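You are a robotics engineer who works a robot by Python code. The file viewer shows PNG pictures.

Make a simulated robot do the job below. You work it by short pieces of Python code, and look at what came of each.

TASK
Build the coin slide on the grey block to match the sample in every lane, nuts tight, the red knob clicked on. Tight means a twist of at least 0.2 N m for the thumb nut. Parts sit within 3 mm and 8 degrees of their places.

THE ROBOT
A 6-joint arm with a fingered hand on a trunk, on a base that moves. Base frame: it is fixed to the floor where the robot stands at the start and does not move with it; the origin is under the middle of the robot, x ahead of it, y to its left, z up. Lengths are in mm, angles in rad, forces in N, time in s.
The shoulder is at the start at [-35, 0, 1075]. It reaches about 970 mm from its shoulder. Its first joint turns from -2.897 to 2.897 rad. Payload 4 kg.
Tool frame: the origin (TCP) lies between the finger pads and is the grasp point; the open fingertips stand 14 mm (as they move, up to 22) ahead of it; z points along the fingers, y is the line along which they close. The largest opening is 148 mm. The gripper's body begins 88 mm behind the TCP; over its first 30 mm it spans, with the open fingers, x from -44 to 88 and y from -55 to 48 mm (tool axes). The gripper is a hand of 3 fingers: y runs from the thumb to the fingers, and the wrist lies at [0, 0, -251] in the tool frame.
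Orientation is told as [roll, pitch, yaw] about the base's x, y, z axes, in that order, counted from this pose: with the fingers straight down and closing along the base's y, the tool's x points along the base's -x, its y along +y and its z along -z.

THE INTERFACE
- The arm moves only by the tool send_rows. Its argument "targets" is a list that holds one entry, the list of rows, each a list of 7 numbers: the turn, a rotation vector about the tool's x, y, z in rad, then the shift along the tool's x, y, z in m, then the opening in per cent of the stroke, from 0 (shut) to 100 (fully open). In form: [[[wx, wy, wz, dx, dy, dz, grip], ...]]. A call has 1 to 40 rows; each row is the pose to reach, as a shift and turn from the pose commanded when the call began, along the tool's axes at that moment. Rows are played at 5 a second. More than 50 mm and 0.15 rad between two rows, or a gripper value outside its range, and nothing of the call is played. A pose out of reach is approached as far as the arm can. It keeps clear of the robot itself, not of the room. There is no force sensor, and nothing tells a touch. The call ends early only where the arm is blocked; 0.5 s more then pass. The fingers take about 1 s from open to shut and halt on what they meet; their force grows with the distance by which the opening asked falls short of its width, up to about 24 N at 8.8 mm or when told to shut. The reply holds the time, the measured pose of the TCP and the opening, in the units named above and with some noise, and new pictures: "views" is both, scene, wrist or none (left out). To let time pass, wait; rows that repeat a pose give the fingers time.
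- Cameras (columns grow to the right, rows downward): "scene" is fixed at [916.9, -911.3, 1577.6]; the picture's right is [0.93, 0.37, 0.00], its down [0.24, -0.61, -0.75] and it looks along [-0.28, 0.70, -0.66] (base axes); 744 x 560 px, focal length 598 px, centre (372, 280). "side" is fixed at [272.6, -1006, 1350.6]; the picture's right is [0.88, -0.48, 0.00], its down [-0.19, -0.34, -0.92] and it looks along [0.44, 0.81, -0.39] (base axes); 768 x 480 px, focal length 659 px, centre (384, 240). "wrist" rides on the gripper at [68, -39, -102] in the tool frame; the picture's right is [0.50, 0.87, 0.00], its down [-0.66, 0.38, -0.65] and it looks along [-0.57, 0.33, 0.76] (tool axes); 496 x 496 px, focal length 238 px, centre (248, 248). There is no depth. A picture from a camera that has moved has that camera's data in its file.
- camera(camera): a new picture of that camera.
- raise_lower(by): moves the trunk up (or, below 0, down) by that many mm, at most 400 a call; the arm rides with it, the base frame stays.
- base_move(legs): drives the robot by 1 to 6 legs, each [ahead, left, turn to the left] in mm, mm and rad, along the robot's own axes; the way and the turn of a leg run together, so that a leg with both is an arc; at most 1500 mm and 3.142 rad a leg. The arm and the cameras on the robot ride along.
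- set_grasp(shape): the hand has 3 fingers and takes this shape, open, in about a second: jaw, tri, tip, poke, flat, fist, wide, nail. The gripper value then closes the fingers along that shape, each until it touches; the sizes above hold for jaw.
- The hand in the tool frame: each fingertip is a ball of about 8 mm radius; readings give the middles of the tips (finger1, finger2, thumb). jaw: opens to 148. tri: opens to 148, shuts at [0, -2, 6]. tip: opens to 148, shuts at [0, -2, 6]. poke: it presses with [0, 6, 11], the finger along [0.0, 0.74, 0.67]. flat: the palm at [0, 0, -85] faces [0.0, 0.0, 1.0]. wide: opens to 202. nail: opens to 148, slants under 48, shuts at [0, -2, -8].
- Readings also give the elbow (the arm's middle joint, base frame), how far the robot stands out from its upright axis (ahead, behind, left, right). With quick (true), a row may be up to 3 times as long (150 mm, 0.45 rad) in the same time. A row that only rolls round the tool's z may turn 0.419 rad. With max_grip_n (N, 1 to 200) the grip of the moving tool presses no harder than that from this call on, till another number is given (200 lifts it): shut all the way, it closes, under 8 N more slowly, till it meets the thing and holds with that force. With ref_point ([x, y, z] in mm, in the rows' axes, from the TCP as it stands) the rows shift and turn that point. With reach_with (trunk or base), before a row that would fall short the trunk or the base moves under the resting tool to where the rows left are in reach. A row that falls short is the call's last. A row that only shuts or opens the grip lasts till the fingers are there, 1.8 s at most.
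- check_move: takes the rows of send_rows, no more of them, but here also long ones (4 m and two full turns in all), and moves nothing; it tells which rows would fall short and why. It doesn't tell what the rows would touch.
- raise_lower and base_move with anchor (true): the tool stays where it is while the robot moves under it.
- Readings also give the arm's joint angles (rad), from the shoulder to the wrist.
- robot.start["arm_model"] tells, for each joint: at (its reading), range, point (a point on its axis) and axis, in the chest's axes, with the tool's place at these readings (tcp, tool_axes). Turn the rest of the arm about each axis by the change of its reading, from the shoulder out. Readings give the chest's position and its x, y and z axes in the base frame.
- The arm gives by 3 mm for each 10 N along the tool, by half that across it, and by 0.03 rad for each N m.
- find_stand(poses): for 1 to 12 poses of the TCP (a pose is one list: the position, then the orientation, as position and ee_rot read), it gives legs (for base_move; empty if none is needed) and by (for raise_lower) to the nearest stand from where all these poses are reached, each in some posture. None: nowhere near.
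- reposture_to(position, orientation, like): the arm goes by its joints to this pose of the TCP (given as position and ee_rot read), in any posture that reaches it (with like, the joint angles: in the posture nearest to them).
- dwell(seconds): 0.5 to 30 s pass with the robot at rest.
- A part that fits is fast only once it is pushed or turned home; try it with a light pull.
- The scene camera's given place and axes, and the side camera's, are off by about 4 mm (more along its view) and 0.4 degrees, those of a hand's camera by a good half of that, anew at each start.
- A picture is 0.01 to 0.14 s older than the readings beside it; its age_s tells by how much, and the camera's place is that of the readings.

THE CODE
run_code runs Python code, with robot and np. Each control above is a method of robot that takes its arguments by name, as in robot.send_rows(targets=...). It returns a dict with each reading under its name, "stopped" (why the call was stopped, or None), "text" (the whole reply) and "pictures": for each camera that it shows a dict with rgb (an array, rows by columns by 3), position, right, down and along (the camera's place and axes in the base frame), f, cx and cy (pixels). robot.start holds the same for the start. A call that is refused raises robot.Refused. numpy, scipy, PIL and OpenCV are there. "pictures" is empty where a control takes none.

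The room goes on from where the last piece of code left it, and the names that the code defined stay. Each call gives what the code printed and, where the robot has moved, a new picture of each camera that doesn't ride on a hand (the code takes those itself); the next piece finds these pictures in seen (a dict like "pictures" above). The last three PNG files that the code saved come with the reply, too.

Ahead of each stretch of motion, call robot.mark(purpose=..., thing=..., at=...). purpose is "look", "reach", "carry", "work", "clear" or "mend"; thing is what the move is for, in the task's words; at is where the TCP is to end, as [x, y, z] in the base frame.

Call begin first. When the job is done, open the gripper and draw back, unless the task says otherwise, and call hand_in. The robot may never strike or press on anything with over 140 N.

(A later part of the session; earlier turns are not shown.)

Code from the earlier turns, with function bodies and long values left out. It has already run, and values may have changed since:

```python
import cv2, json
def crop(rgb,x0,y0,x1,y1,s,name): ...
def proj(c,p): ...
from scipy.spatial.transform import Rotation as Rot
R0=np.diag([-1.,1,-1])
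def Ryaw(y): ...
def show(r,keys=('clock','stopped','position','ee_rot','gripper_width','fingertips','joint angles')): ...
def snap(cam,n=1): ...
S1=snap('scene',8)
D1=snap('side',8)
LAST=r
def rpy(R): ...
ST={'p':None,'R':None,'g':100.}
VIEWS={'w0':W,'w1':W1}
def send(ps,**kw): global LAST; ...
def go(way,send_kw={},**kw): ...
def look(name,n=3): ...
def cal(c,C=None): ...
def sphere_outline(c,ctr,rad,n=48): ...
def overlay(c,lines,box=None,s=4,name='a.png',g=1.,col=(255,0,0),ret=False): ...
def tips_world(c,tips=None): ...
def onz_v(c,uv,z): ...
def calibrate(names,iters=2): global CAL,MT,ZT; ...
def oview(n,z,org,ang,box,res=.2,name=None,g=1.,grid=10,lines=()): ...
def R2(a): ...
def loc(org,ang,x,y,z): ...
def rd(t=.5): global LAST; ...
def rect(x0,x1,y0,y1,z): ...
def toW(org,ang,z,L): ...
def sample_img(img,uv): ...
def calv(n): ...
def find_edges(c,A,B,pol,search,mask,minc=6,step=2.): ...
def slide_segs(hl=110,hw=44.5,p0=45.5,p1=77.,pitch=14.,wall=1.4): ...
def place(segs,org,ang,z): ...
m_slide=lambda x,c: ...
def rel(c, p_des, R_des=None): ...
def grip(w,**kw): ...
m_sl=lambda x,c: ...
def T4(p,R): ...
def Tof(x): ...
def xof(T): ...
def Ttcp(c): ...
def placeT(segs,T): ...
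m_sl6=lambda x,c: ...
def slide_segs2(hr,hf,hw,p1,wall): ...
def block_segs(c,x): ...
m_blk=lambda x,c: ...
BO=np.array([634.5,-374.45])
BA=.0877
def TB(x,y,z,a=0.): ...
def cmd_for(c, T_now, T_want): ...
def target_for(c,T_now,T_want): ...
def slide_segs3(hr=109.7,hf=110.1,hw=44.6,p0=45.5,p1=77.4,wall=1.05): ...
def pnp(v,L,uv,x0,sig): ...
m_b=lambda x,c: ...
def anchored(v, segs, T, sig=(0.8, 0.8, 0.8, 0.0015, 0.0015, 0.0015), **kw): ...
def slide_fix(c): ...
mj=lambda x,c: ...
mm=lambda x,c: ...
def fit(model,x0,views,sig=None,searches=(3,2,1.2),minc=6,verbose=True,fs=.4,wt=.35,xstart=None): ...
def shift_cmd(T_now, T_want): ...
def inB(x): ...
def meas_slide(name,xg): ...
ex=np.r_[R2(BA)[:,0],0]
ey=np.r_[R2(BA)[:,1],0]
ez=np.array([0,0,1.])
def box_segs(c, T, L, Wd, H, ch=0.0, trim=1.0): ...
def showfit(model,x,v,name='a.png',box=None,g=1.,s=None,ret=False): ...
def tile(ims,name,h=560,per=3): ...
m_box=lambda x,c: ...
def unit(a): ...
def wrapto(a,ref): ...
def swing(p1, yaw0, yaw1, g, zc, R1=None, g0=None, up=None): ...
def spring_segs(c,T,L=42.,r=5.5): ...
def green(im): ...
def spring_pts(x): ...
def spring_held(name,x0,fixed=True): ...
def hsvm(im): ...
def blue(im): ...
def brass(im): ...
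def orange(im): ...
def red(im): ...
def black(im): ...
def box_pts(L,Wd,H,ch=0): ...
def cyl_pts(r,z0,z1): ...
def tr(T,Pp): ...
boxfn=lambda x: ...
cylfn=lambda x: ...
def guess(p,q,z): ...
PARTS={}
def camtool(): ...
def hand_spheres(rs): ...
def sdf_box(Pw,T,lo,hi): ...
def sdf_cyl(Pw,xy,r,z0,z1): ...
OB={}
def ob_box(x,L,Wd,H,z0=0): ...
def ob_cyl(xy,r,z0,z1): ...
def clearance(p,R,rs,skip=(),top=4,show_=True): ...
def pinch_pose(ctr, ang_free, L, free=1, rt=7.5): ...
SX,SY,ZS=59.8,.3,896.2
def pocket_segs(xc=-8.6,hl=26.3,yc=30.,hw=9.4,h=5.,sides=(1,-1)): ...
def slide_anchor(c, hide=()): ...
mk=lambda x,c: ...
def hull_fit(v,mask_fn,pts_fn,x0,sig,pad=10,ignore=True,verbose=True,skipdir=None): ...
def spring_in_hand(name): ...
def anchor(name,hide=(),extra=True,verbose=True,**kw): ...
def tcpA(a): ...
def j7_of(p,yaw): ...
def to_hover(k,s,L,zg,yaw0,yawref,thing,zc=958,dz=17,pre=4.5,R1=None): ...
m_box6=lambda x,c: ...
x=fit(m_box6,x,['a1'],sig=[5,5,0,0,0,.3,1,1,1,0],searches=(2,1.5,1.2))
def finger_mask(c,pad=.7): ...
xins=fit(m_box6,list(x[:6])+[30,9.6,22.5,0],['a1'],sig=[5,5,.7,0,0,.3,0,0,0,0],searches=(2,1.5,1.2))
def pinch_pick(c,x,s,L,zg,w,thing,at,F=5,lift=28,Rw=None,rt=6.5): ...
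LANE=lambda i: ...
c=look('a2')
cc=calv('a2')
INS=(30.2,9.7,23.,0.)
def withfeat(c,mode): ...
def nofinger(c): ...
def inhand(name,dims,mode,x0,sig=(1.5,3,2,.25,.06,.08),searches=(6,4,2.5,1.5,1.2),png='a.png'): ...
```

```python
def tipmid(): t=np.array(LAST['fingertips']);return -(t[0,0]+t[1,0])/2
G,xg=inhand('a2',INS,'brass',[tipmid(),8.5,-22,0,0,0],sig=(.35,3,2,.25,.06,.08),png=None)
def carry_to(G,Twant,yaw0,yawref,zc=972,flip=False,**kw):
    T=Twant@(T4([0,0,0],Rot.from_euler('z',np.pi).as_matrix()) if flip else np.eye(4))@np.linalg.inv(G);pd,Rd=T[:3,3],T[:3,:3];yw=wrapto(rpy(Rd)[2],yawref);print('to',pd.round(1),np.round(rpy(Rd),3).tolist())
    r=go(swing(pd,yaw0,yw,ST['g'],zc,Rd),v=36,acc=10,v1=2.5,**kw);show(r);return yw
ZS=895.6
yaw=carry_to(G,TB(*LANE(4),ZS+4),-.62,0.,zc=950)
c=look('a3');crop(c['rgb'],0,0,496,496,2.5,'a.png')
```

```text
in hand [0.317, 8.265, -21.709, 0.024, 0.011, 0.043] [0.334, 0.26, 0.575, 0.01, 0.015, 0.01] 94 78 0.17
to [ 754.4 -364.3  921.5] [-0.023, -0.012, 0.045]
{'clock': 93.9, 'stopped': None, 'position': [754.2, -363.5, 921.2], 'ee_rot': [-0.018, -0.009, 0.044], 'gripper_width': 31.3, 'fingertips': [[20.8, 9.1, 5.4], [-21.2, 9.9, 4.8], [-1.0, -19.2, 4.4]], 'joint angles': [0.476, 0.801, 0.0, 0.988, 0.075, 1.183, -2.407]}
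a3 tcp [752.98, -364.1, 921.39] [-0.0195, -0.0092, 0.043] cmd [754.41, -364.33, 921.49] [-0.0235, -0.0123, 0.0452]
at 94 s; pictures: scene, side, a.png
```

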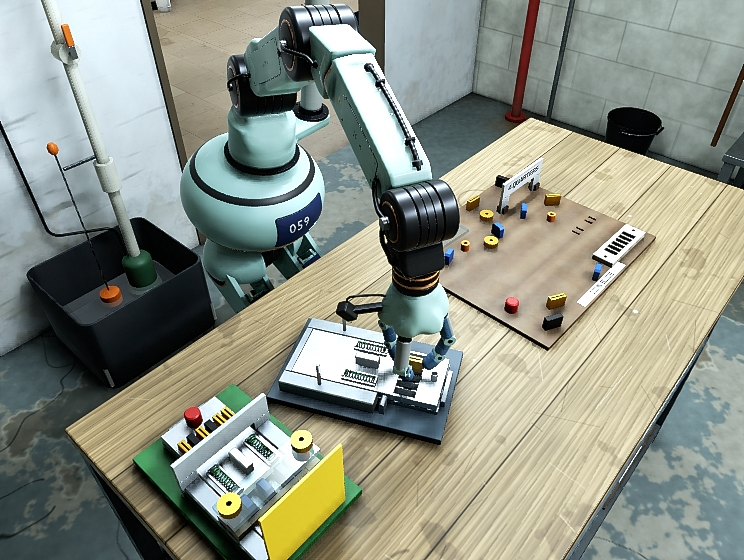

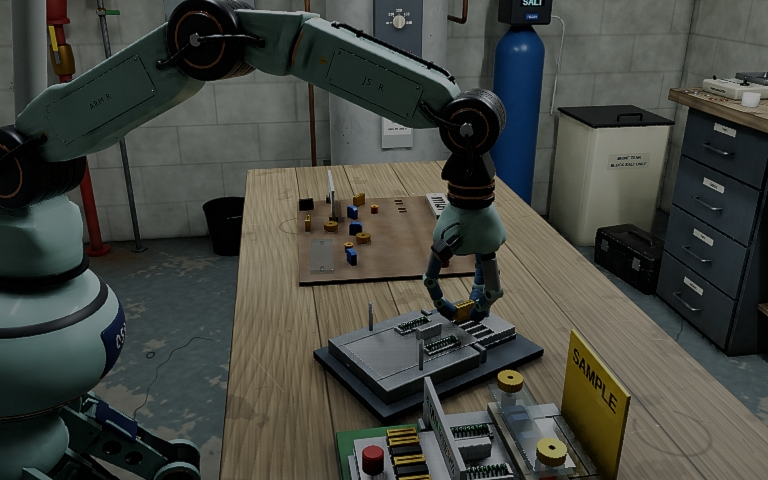

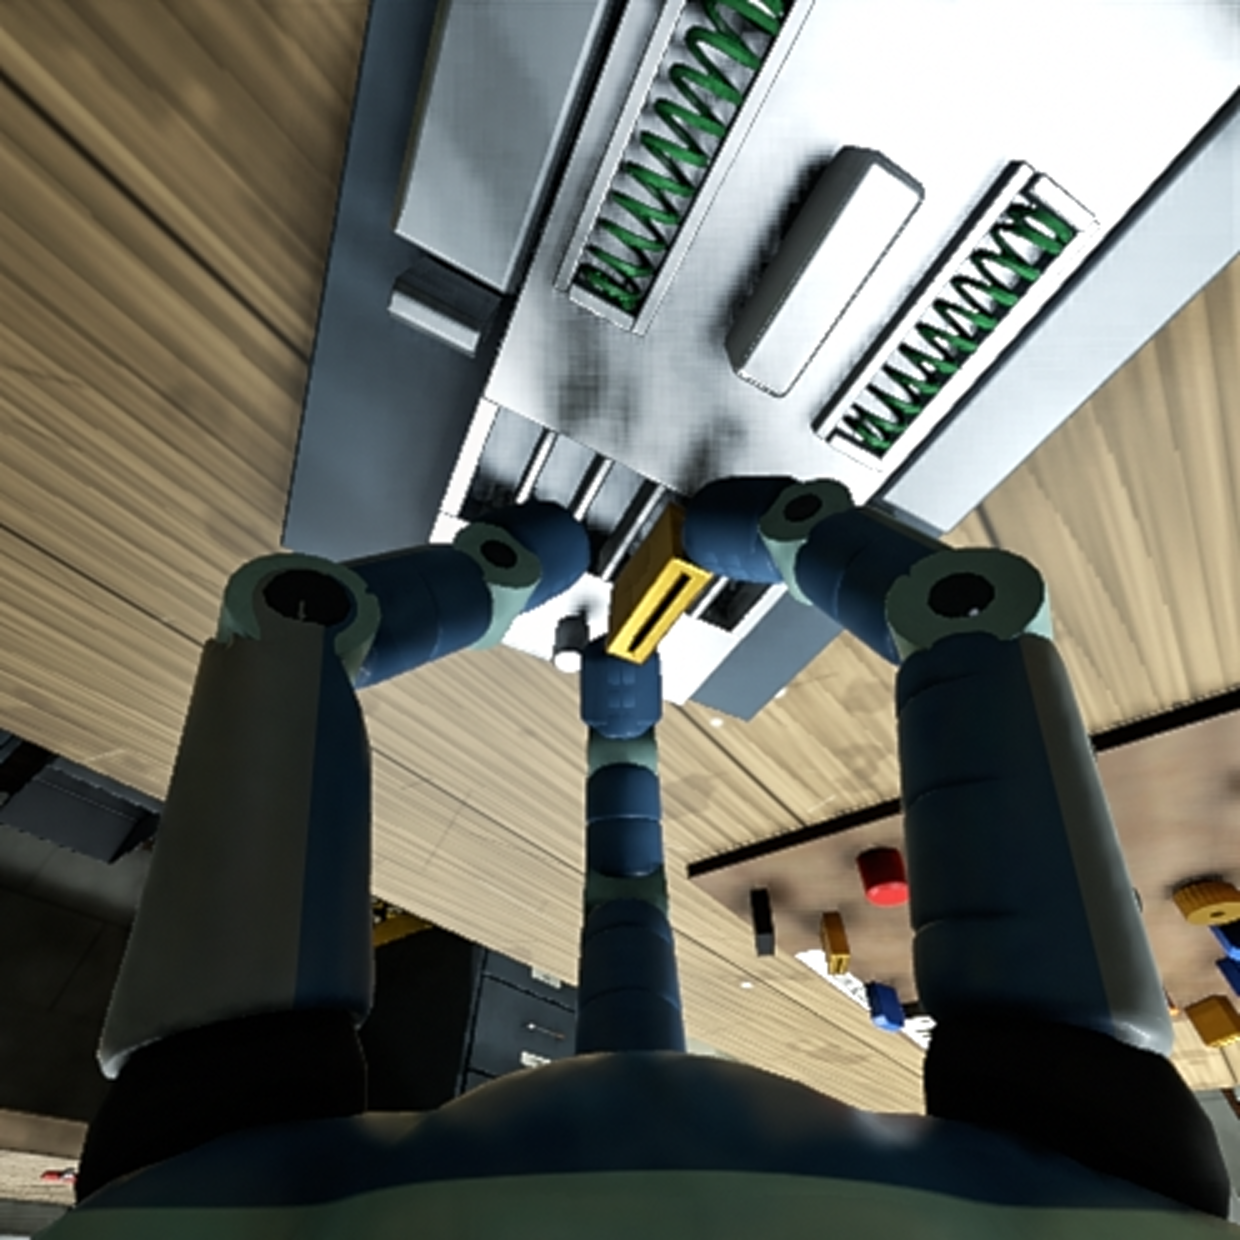

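```python
_fm=finger_mask
def finger_mask(c,pad=.7):
    m=_fm(c,pad)
    for Pw in c.get('occl',()):
        cv2.fillConvexPoly(m,cv2.convexHull(np.clip(proj(c,Pw),-3000,3000).astype(np.int32)),1)
    return m
PLACED=[]
def anchor(name,held=None,verbose=True,extra_segs=(),**kw):
    c=calv(name);c['occl']=[tr(T,box_pts(d[0]+1.5,d[1]+1.5,d[2]+.5)) for T,d in PLACED]+([held] if held is not None else [])+[tr(TB(SX+96.5,SY,ZS),cyl_pts(6.5,0,15))]
    o=np.linalg.inv(TB(0,0,ZS))[:3]@np.r_[c['position'],1]
    segs=placeT(slide_anchor(c),T4([SX,SY,0],np.eye(3)))+[((-70,85,-20.6),(186,85,-20.6),0),((-70,-85,-20.6),(186,-85,-20.6),0),((186.3,-84,-20.6),(186.3,84,-20.6),0)]+list(extra_segs)
    c['occl']+=[tr(TB(12,s*57,ZS-20),box_pts(146,22,21)) if False else tr(TB(95,s*57,ZS-20),box_pts(7,19,22)) for s in (-1,1)]
    a=anchored(c,segs,TB(0,0,ZS),searches=(4,2.5,1.5,1.2),verbose=verbose,**kw);a['segs']=placeT(segs,TB(0,0,ZS));a['occl']=[];return a
def measure_held(name,xg,dims,mode,lane_xy,png='a.png',zref=None,anch=None):
    c=VIEWS[name];G,x=inhand(name,dims,mode,[tipmid(),xg[1],xg[2],*xg[3:6]],sig=(.35,1.5,.7,.1,.03,.05),searches=(3,2,1.5,1.2),png=None)
    a=(anch or anchor)(name,held=tr(Ttcp(c)@G,box_pts(dims[0]+2,dims[1]+2,dims[2]+1)-[0,0,.5]))
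    Tw=tcpA(a)@G;e=xof(np.linalg.inv(TB(*lane_xy,ZS if zref is None else zref))@Tw);print('offset from the pocket',np.round(e,3).tolist())
    if png:
        L=[[A,B] for A,B,p in a['segs']+box_segs(a,Tw,*dims) if p is not None];u,v=proj(a,Tw[:3,3])
        Dn=snap('side',3);Sn=snap('scene',3)
        ims=[overlay(a,L,box=(u-60,v-55,u+45,v+50),s=7,ret=True,g=.6)]
        for k in (cal(Dn),cal(Sn)):
            u,v=proj(k,Tw[:3,3]);ims.append(overlay(k,[[A,B] for A,B,p in box_segs(k,Tw,*dims) if p is not None],box=(u-25,v-30,u+25,v+20),s=14,ret=True,g=.7))
        ims.append(overlay(a,L,box=(0,0,496,400),s=2,ret=True,g=.8))
        tile(ims,png,h=640,per=2)
    return Tw,x,e,a
Tw,xg,e,a=measure_held('a3',xg,INS,'brass',LANE(4))
```

```text
in hand [0.316, 8.425, -21.374, 0.053, 0.009, 0.039] [0.31, 0.239, 0.48, 0.01, 0.015, 0.009] 93 74 0.16
fit [-0.948, 0.422, -1.209, 0.004, 0.002, -0.001] sd [0.238, 0.154, 0.118, 0.001, 0.001, 0.001] n 555 med px 0.23
offset from the pocket [-0.38, -0.363, 5.394, 0.029, -0.001, -0.005]
at 94 s; pictures: a.png
```

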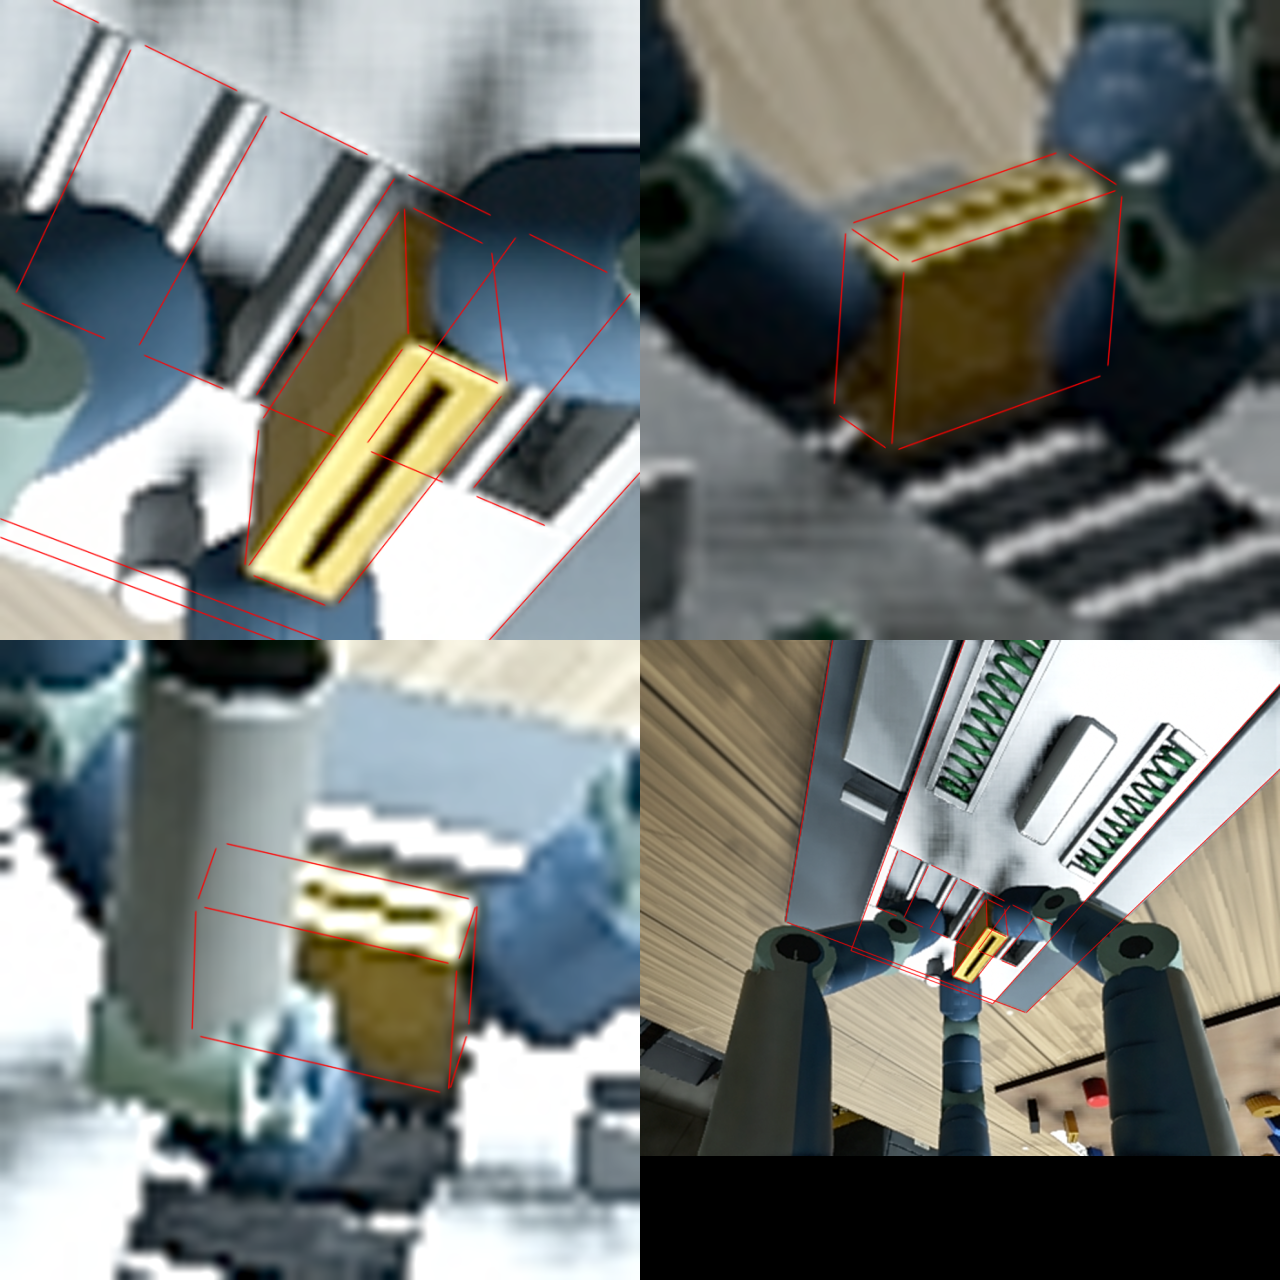

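```python
def nudge(d,v=2.5,R=None,**kw):
    pd=ST['p']+d[0]*ex+d[1]*ey+d[2]*ez;n=max(int(np.ceil(np.linalg.norm(d)/v)),1);p0=ST['p'].copy();Ra=ST['R'];rv=np.zeros(3) if R is None else Rot.from_matrix(Ra.T@R).as_rotvec()
    return send([(p0+(pd-p0)*(i+1)/n,Ra@Rot.from_rotvec(rv*(i+1)/n).as_matrix(),ST['g']) for i in range(n)],**kw)
r=nudge([.3,.3,-4.4]);show(r)
c=look('a4');Tw,xg,e,a=measure_held('a4',xg,INS,'brass',LANE(4))
```

```text
{'clock': 94.7, 'stopped': None, 'position': [754.5, -365.5, 917.4], 'ee_rot': [-0.018, -0.009, 0.044], 'gripper_width': 31.3, 'fingertips': [[20.8, 9.1, 5.4], [-21.2, 9.9, 4.8], [-1.0, -19.2, 4.4]], 'joint angles': [0.475, 0.806, 0.0, 0.99, 0.075, 1.176, -2.407]}
a4 tcp [754.94, -363.28, 916.81] [-0.0193, -0.0095, 0.0446] cmd [754.68, -364.0, 917.09] [-0.0235, -0.0123, 0.0452]
in hand [0.281, 8.39, -21.161, 0.055, 0.006, 0.039] [0.307, 0.265, 0.476, 0.011, 0.015, 0.01] 85 66 0.16
fit [0.031, 0.803, -1.582, 0.004, 0.001, -0.0] sd [0.229, 0.161, 0.118, 0.001, 0.001, 0.001] n 531 med px 0.28
offset from the pocket [0.54, -0.096, 1.35, 0.031, -0.004, -0.004]
at 95 s; pictures: scene, side, a.png
```

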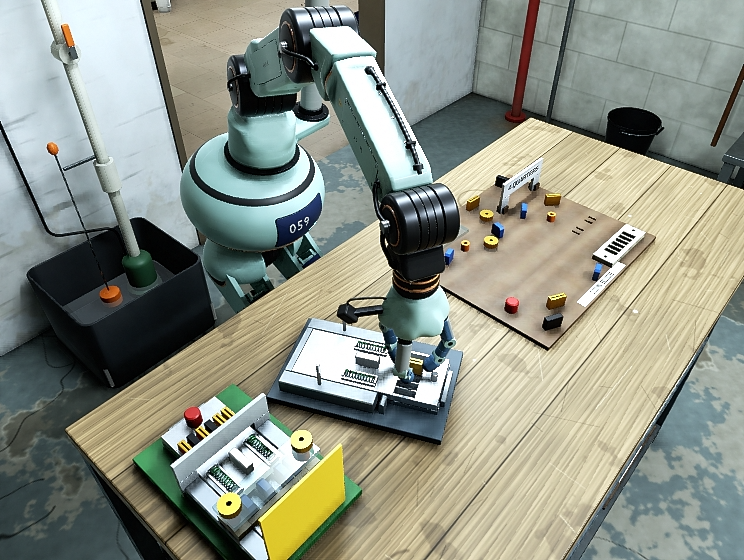

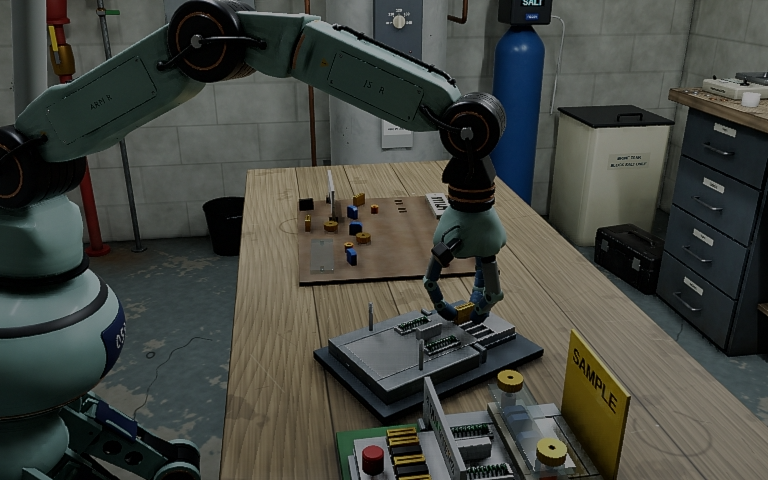

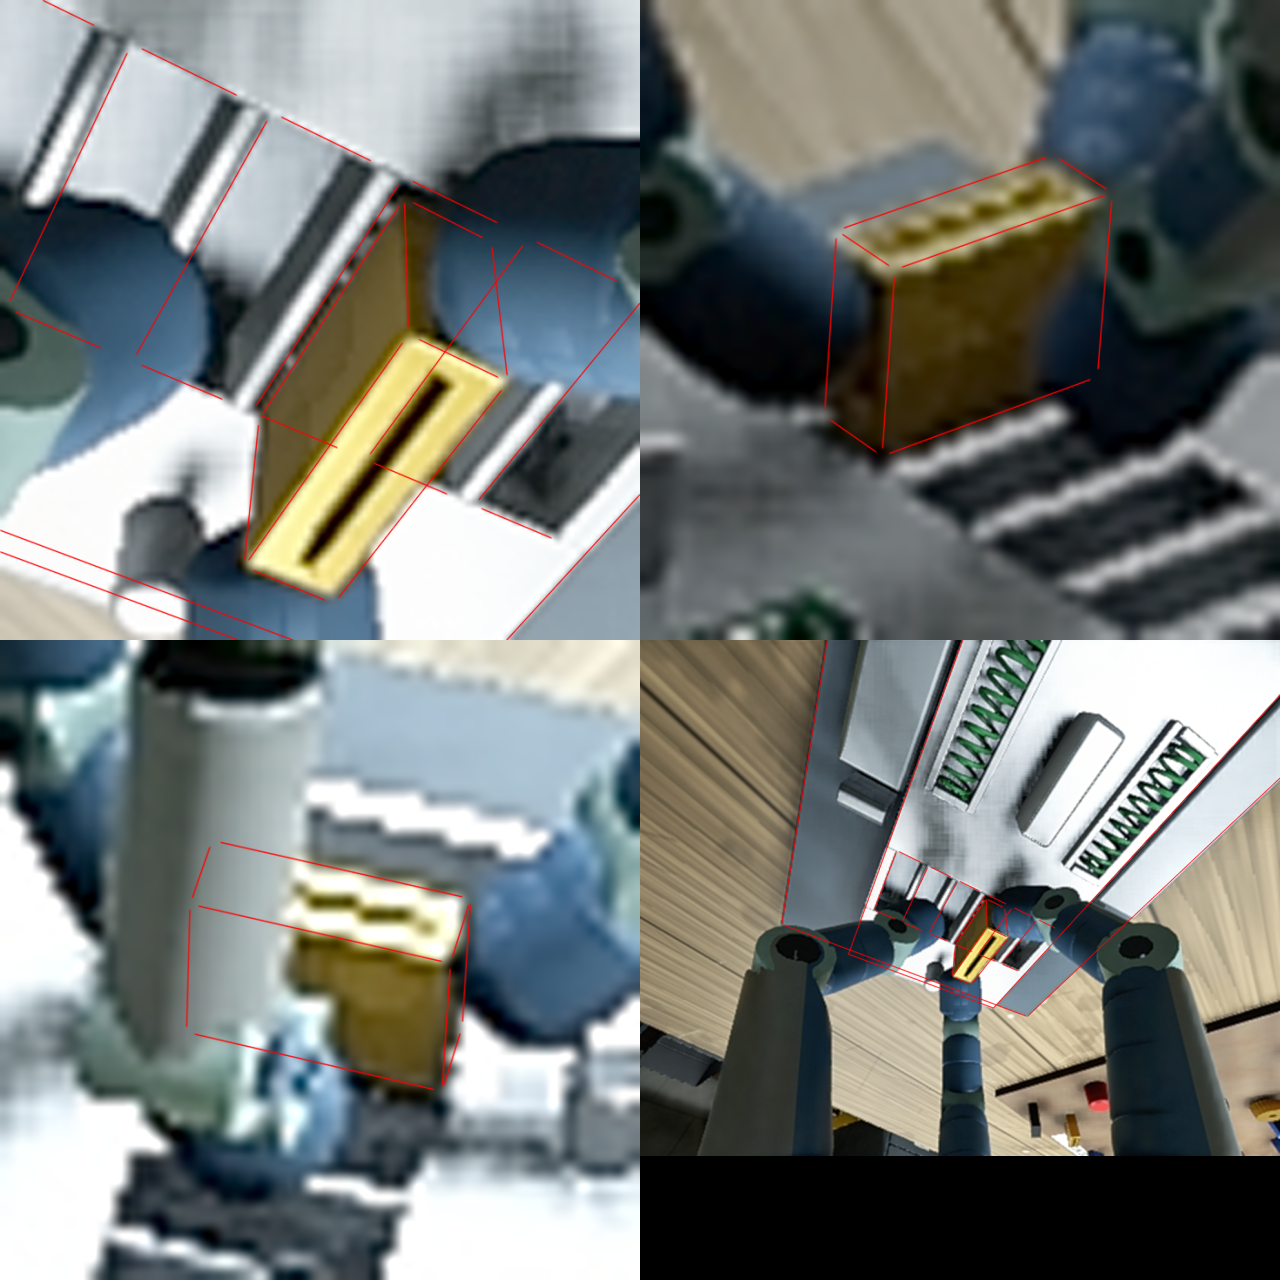

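```python
OB['post']=ob_cyl(loc(BO,BA,SX+96.5,SY,0)[:2],5,ZS,ZS+14.3)
OB['slide']=ob_box(xof(TB(SX,SY,ZS-12)),220,89,12);OB['handle']=ob_box(xof(TB(SX-5.75,SY,ZS)),36,10.5,16)
for s in (-1,1):
    OB['rail%d'%s]=ob_box(xof(TB(12,s*57,ZS-20)),144,22,21);OB['lug%d'%s]=ob_box(xof(TB(95,s*57,ZS-20)),6,18,21)
    OB['stud%d'%s]=ob_cyl(loc(BO,BA,0,s*56,0)[:2],2.7,ZS,938);OB['spring%d'%s]=ob_box(xof(TB(SX-7.9,SY+s*30,ZS)),53,19,11)
del OB['insA']
T=tcpA(a)
for dz in (-4,-6,-8,-9):
    print(dz,end=' ');clearance(T[:3,3]+[0,0,dz],T[:3,:3],[23.,23.3,19.2],top=2);clearance(T[:3,3]+[0,0,dz],T[:3,:3],27.5,top=2)
```

```text
-4 [(1.8, 'post', 'f2'), (4.2, 'slide', 'f1')]
[(1.0, 'post', 'f2'), (4.1, 'slide', 'f1')]
-6 [(1.4, 'post', 'f2'), (2.2, 'slide', 'f1')]
[(0.8, 'post', 'f2'), (2.1, 'slide', 'f1')]
-8 [(0.2, 'slide', 'f1'), (0.8, 'post', 'f2')]
[(0.1, 'slide', 'f1'), (0.8, 'post', 'f2')]
-9 [(-0.8, 'slide', 'f1'), (0.6, 'post', 'f2')]
[(-0.9, 'slide', 'f1'), (0.8, 'post', 'f2')]
at 95 s; pictures: none, as the robot has not moved
```

```python
r=nudge([-.4,0,-7.2],v=2.);show(r)
c=look('a5');Tw,xg2,e,a=measure_held('a5',xg,INS,'brass',LANE(4))
```

```text
{'clock': 95.8, 'stopped': None, 'position': [754.4, -365.0, 909.0], 'ee_rot': [-0.02, -0.009, 0.044], 'gripper_width': 31.3, 'fingertips': [[20.8, 9.1, 5.4], [-21.2, 9.9, 4.8], [-1.0, -19.2, 4.4]], 'joint angles': [0.473, 0.813, 0.0, 0.997, 0.075, 1.161, -2.407]}
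a5 tcp [753.99, -363.17, 910.68] [-0.0188, -0.0088, 0.0439] cmd [754.28, -364.04, 909.89] [-0.0235, -0.0123, 0.0452]
in hand [0.184, 7.352, -21.071, 0.014, 0.001, 0.035] [0.307, 0.246, 0.489, 0.01, 0.015, 0.011] 86 64 0.13
fit [-0.717, 1.153, -0.087, 0.004, 0.002, -0.001] sd [0.239, 0.155, 0.11, 0.001, 0.001, 0.001] n 487 med px 0.28
offset from the pocket [0.204, -1.324, -6.127, -0.009, -0.009, -0.008]
at 96 s; pictures: scene, side, a.png
```

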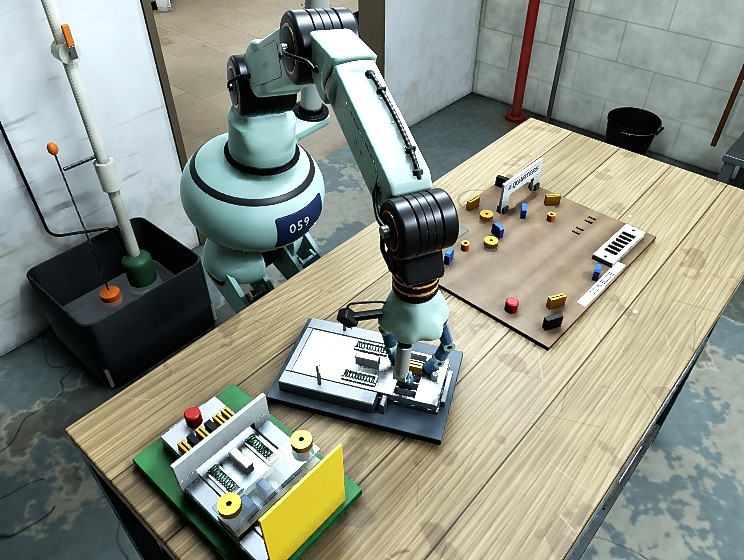

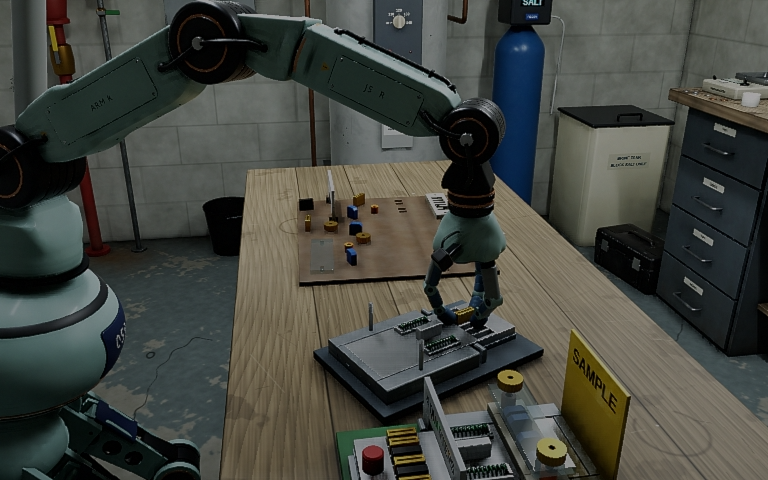

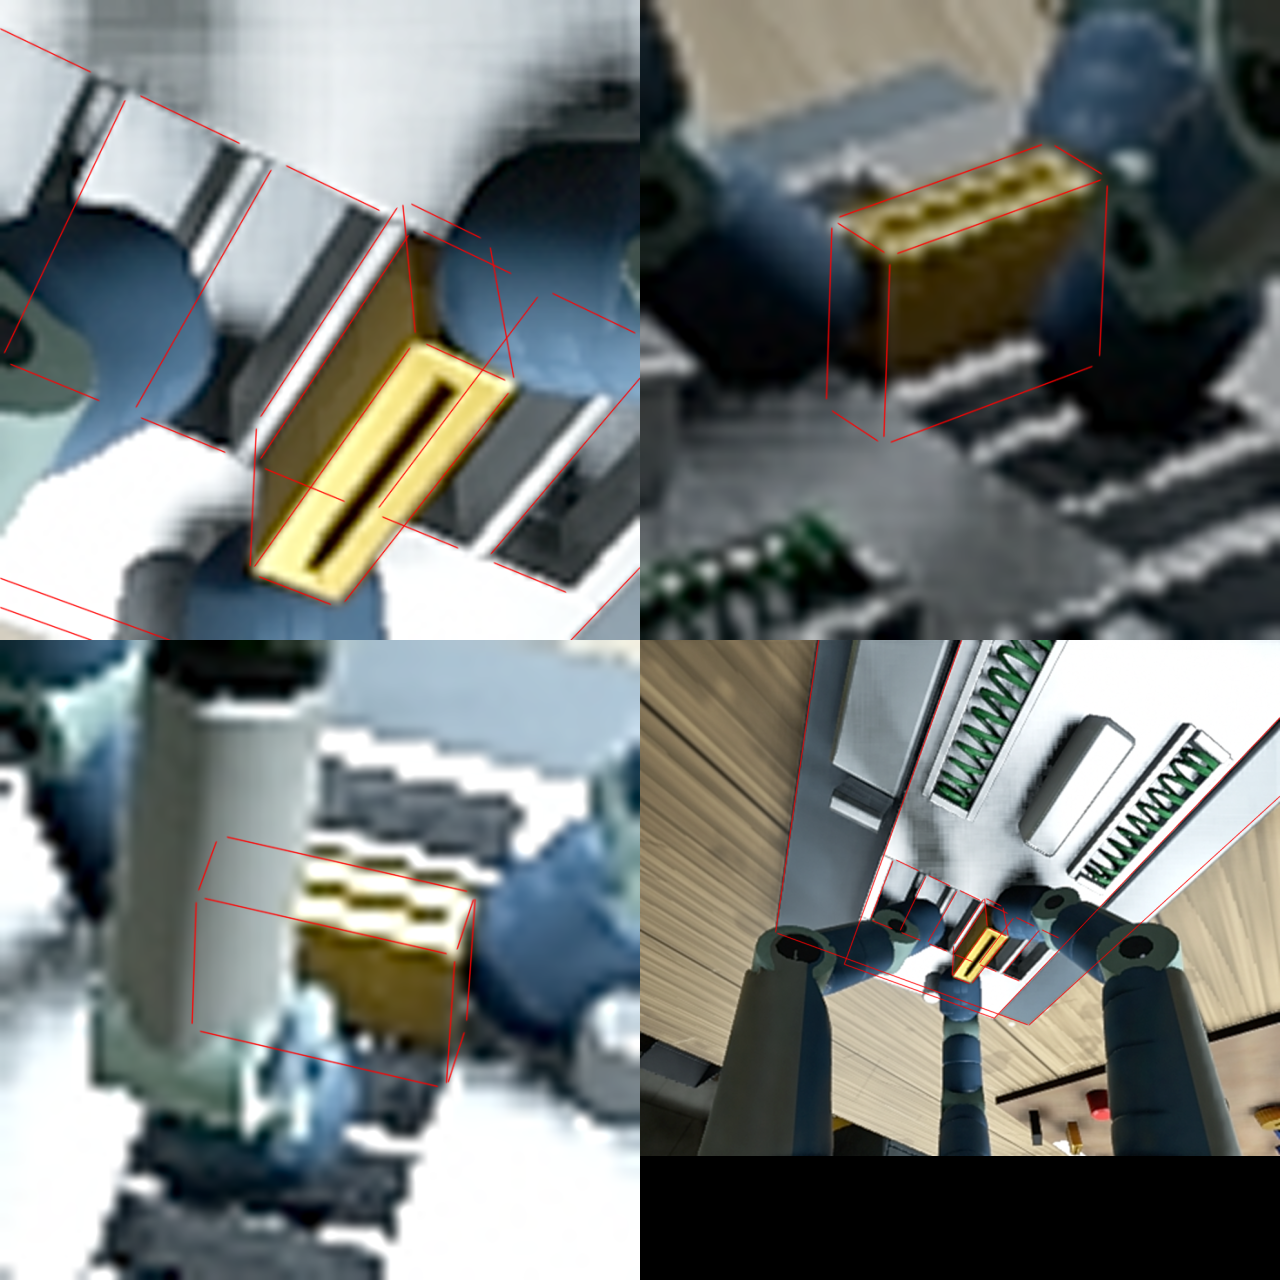

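```python
def release_check(name,w,lane_xy,dims,mode,thing,zseat=None,png='a.png',anch=None):
    robot.mark(purpose='clear',thing=thing,at=(ST['p']+[0,0,40]).round(1).tolist())
    r=grip(w);show(r,('position','gripper_width','fingertips'))
    zseat=ZS-12 if zseat is None else zseat
    c=look(name);T0=TB(*lane_xy,zseat);a=(anch or anchor)(name,held=tr(T0,box_pts(dims[0]+2,dims[1]+2,dims[2]+5)),verbose=False)
    top=lambda x,c:[s for s in box_segs(c,T0@Tof(x),*dims) if min(s[0][2],s[1][2])>zseat+dims[2]-7]
    Dn=snap('side',3);Sn=snap('scene',3)
    x=fit(top,np.zeros(6),[withfeat(nofinger(a),mode)],sig=[.5,.5,3,.01,.02,.02],searches=(5,3,2,1.2),verbose=False);print('seat offset',np.round(x,2).tolist())
    ims=[]
    for k in (a,cal(Dn),cal(Sn)):
        u,v=proj(k,tr(T0,[[0,0,dims[2]]])[0]);h=45 if k is a else 22
        ims.append(overlay(k,[[A,B] for A,B,p in top(np.zeros(6),k) if p is not None],box=(u-h,v-h,u+h,v+h),s=480/2/h,ret=True,g=.7))
    tile(ims,png,h=480,per=3);return x
x=release_check('a6',38,LANE(4),INS,'brass','coin insert in lane 4')
PLACED.append((TB(*LANE(4),ZS-12),INS));OB['L4']=ob_box(xof(PLACED[-1][0]),30,10,23)
def face_segs(c,T,L,t,H,wi,hi):
    o=np.linalg.inv(T)[:3]@np.r_[c['position'],1];s=np.sign(o[1]);sx=np.sign(o[0])
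    S_=[((-L/2+2,k*t/2,H),(L/2-2,k*t/2,H),0) for k in (-1,1)]
    for k in (-1,1):
        S_.append(((k*L/2,s*t/2,14),(k*L/2,s*t/2,H-1),0))
        if k*o[0]>L/2+20: S_.append(((k*L/2,-s*t/2,14),(k*L/2,-s*t/2,H-1),0))
        else: S_.append(((k*L/2,-s*t/2,14),(k*L/2,-s*t/2,H-1),None))
        S_.append(((k*wi,s*t/2,14),(k*wi,s*t/2,hi-1),0))
    S_.append(((-wi+2,s*t/2,hi),(wi-2,s*t/2,hi),0))
    return placeT(S_,T)
m_face=lambda x,c:face_segs(c,Tof(x),*x[6:])
xf=fit(m_face,[804.4,188.7,870,0,0,1.19,140,6,70.5,46,38],['s1','s3',S1,D1],sig=[3,3,0,0,0,.05,3,2,2,3,5],searches=(5,3,2,1.2))
tile([showfit(m_face,xf,v,ret=True,g=.8) for v in ('s1','s3',S1,D1)],'b.png',h=650,per=2)
```

```text
{'position': [754.0, -364.5, 910.4], 'gripper_width': 38.3, 'fingertips': [[22.8, 12.5, 5.6], [-23.0, 14.2, 6.0], [0.2, -26.8, 6.4]]}
a6 tcp [753.91, -363.09, 911.18] [-0.019, -0.0089, 0.0438] cmd [754.28, -364.04, 909.89] [-0.0235, -0.0123, 0.0452]
seat offset [0.1, -0.25, 1.41, 0.0, 0.0, 0.0]
fit [805.469, 188.239, 870.0, 0.0, 0.0, 1.208, 143.9, 0.901, 72.584, 46.525, 36.246] sd [0.382, 0.312, 0.0, 0.0, 0.0, 0.005, 0.652, 0.417, 0.153, 0.281, 0.322] n 469 med px 0.33
at 97 s; pictures: scene, side, a.png, b.png
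```

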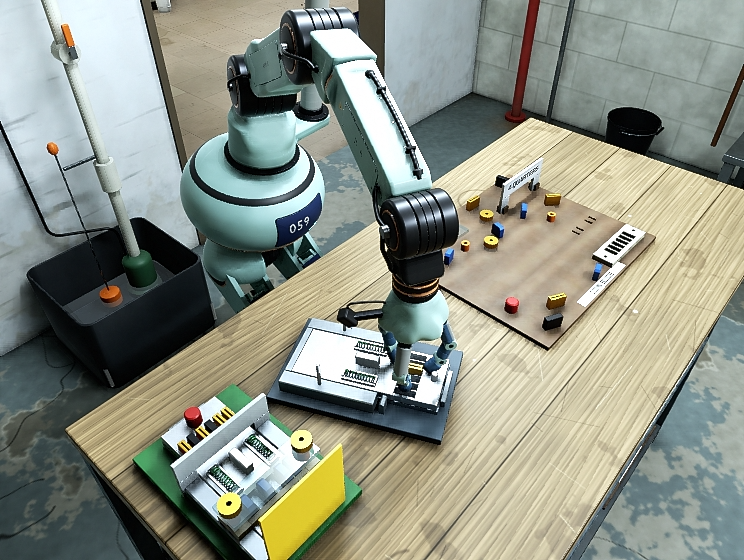

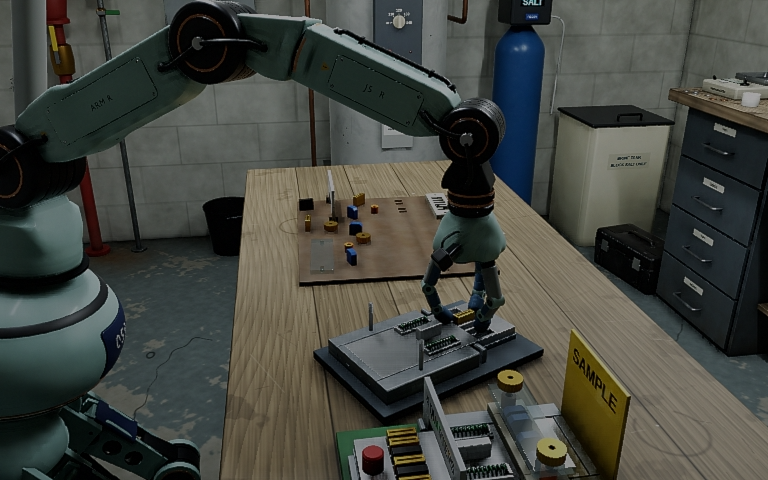

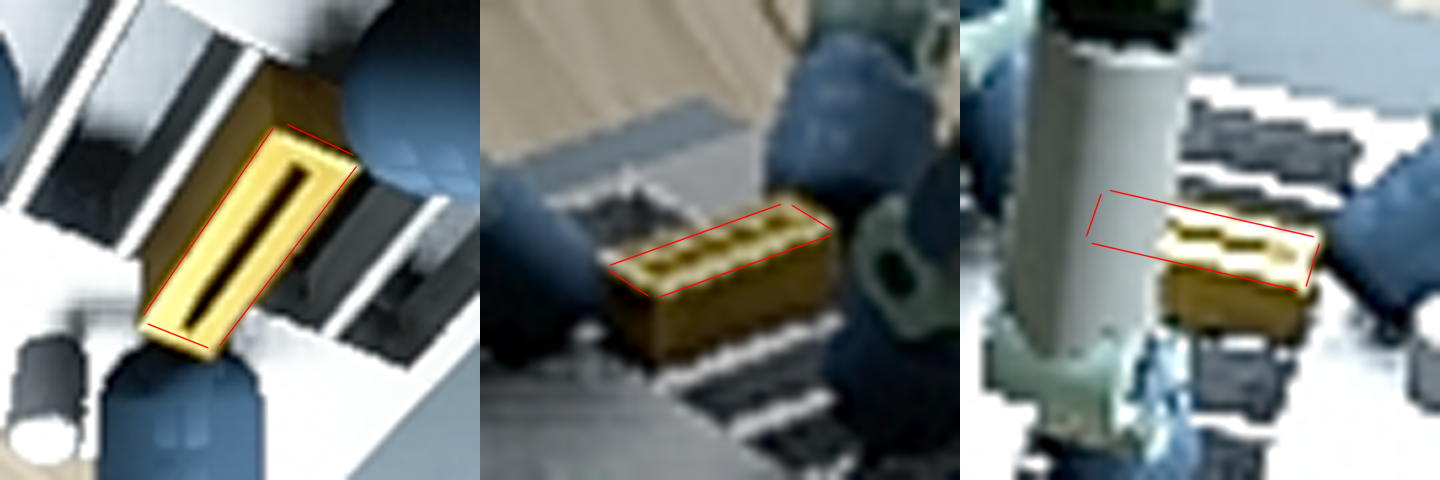

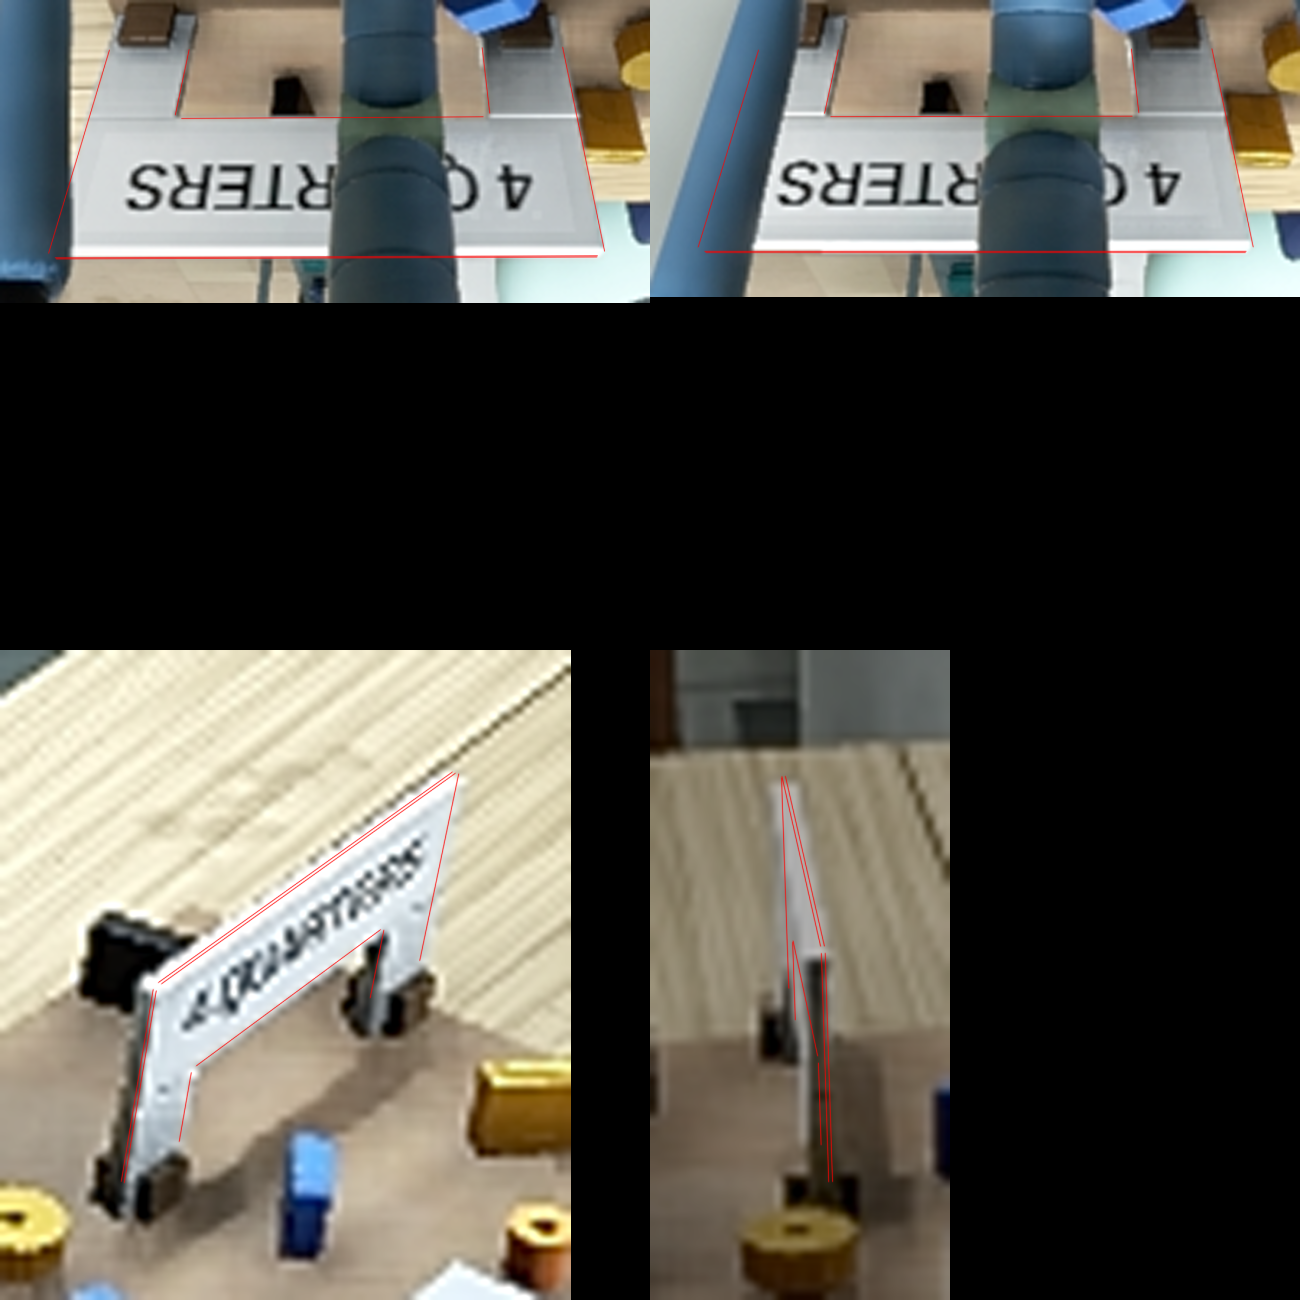

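```python
INS=(30.2,9.7,23.5,0.)
xf=fit(m_face,[802.8,189.2,870,0,0,1.205,144,6.5,71,46.5,36],['s1','s3',S1,D1],sig=[3,3,0,0,0,.05,3,.3,2,3,5],searches=(2,1.5,1.2))
OB['face']=ob_box(xf[:6],xf[6],xf[7],xf[8]);FACE=xf
PARTS['insC'][:6]=[870.5,196.,870,0,0,.468]
PARTS['spB']=hull_fit(['s4','s6'],orange,cylfn,PARTS['spB'],[4,4,0,0,0,0,1,0,.5],pad=6);OB['spB']=ob_cyl(PARTS['spB'][:2],7.5,870,886);OB['insC']=ob_box(PARTS['insC'],30,10,23)
pg,yaw,rc=pinch_pose([*PARTS['insC'][:2],895.5],.468-np.pi/2,30,free=2,rt=7.)
for dz in (0,10,20,30): clearance(pg+[0,0,dz],Ryaw(yaw),rc+3.5,skip=('insC',))
```

```text
fit [804.572, 188.347, 870.0, 0.0, 0.0, 1.195, 142.976, 6.688, 71.017, 46.068, 37.426] sd [0.264, 0.267, 0.0, 0.0, 0.0, 0.004, 0.613, 0.233, 0.124, 0.258, 0.282] n 491 med px 0.22
hull [879.507, 138.926, 870.0, 0.0, 0.0, 0.0, 7.829, 0.0, 15.188] med px 0.5 98
[(2.7, 'face', 'f1'), (5.4, 'spB', 'th'), (11.5, 'board', 'f1'), (33.2, 'pawlC', 'f1')]
[(4.6, 'face', 'f1'), (12.0, 'spB', 'th'), (21.5, 'board', 'f1'), (35.3, 'pawlC', 'f1')]
[(9.9, 'face', 'f1'), (19.7, 'spB', 'th'), (31.5, 'board', 'f1'), (38.6, 'pawlC', 'f1')]
[(12.8, 'face', 'f1'), (28.6, 'spB', 'th'), (41.5, 'board', 'f1'), (43.5, 'pawlC', 'f1')]
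at 97 s; pictures: none, as the robot has not moved
```

```python
yaw=to_hover('insC',-1,30,895.5,.045,.4,'coin insert for lane 2',zc=962,dz=18,pre=3.2)
def locate(name,k,dims,mode,png='b.png',x0=None):
    c=withfeat(calv(name),mode);m=lambda x,c:box_segs(c,Tof(x),*dims);best=None;x0=np.array((PARTS[k] if x0 is None else x0)[:6],float)
    for d in ((0,0),(1.5,0),(-1.5,0),(0,1.5),(0,-1.5)):
        xs=x0.copy();xs[:2]+=d
        x=fit(m,x0,[c],sig=[3,3,.7,0,0,.1],searches=(4,3,2,1.2),verbose=False,xstart=xs)
        if best is None or fit.info['inl']>best[0]: best=(fit.info['inl'],x,dict(fit.info))
    x=best[1];print(k,np.round(x,3).tolist(),'n',best[2]['n'],best[0],round(best[2]['med'],2));showfit(m,x,c,png,g=.7,s=7);return x
c=look('b1');crop(c['rgb'],0,0,496,496,2,'a.png');xins=locate('b1','insC',INS,'brass')
```

```text
{'clock': 101.5, 'stopped': None, 'position': [877.8, 183.3, 913.6], 'ee_rot': [0.002, 0.001, 0.47], 'gripper_width': 40.1, 'fingertips': [[23.1, 14.1, 6.2], [-23.4, 14.0, 6.7], [0.3, -27.3, 5.4]], 'joint angles': [-0.457, 0.66, 0.0, 1.285, -0.084, 1.049, -1.841]}
b1 tcp [877.63, 184.47, 912.79] [0.0038, -0.0006, 0.47] cmd [876.23, 184.66, 913.5] [0.0, 0.0, 0.468]
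insC [871.855, 195.741, 869.846, 0.0, 0.0, 0.501] n 85 49 0.43
b.png box 234 171 303 260 scale 7
at 102 s; pictures: scene, side, a.png, b.png
```

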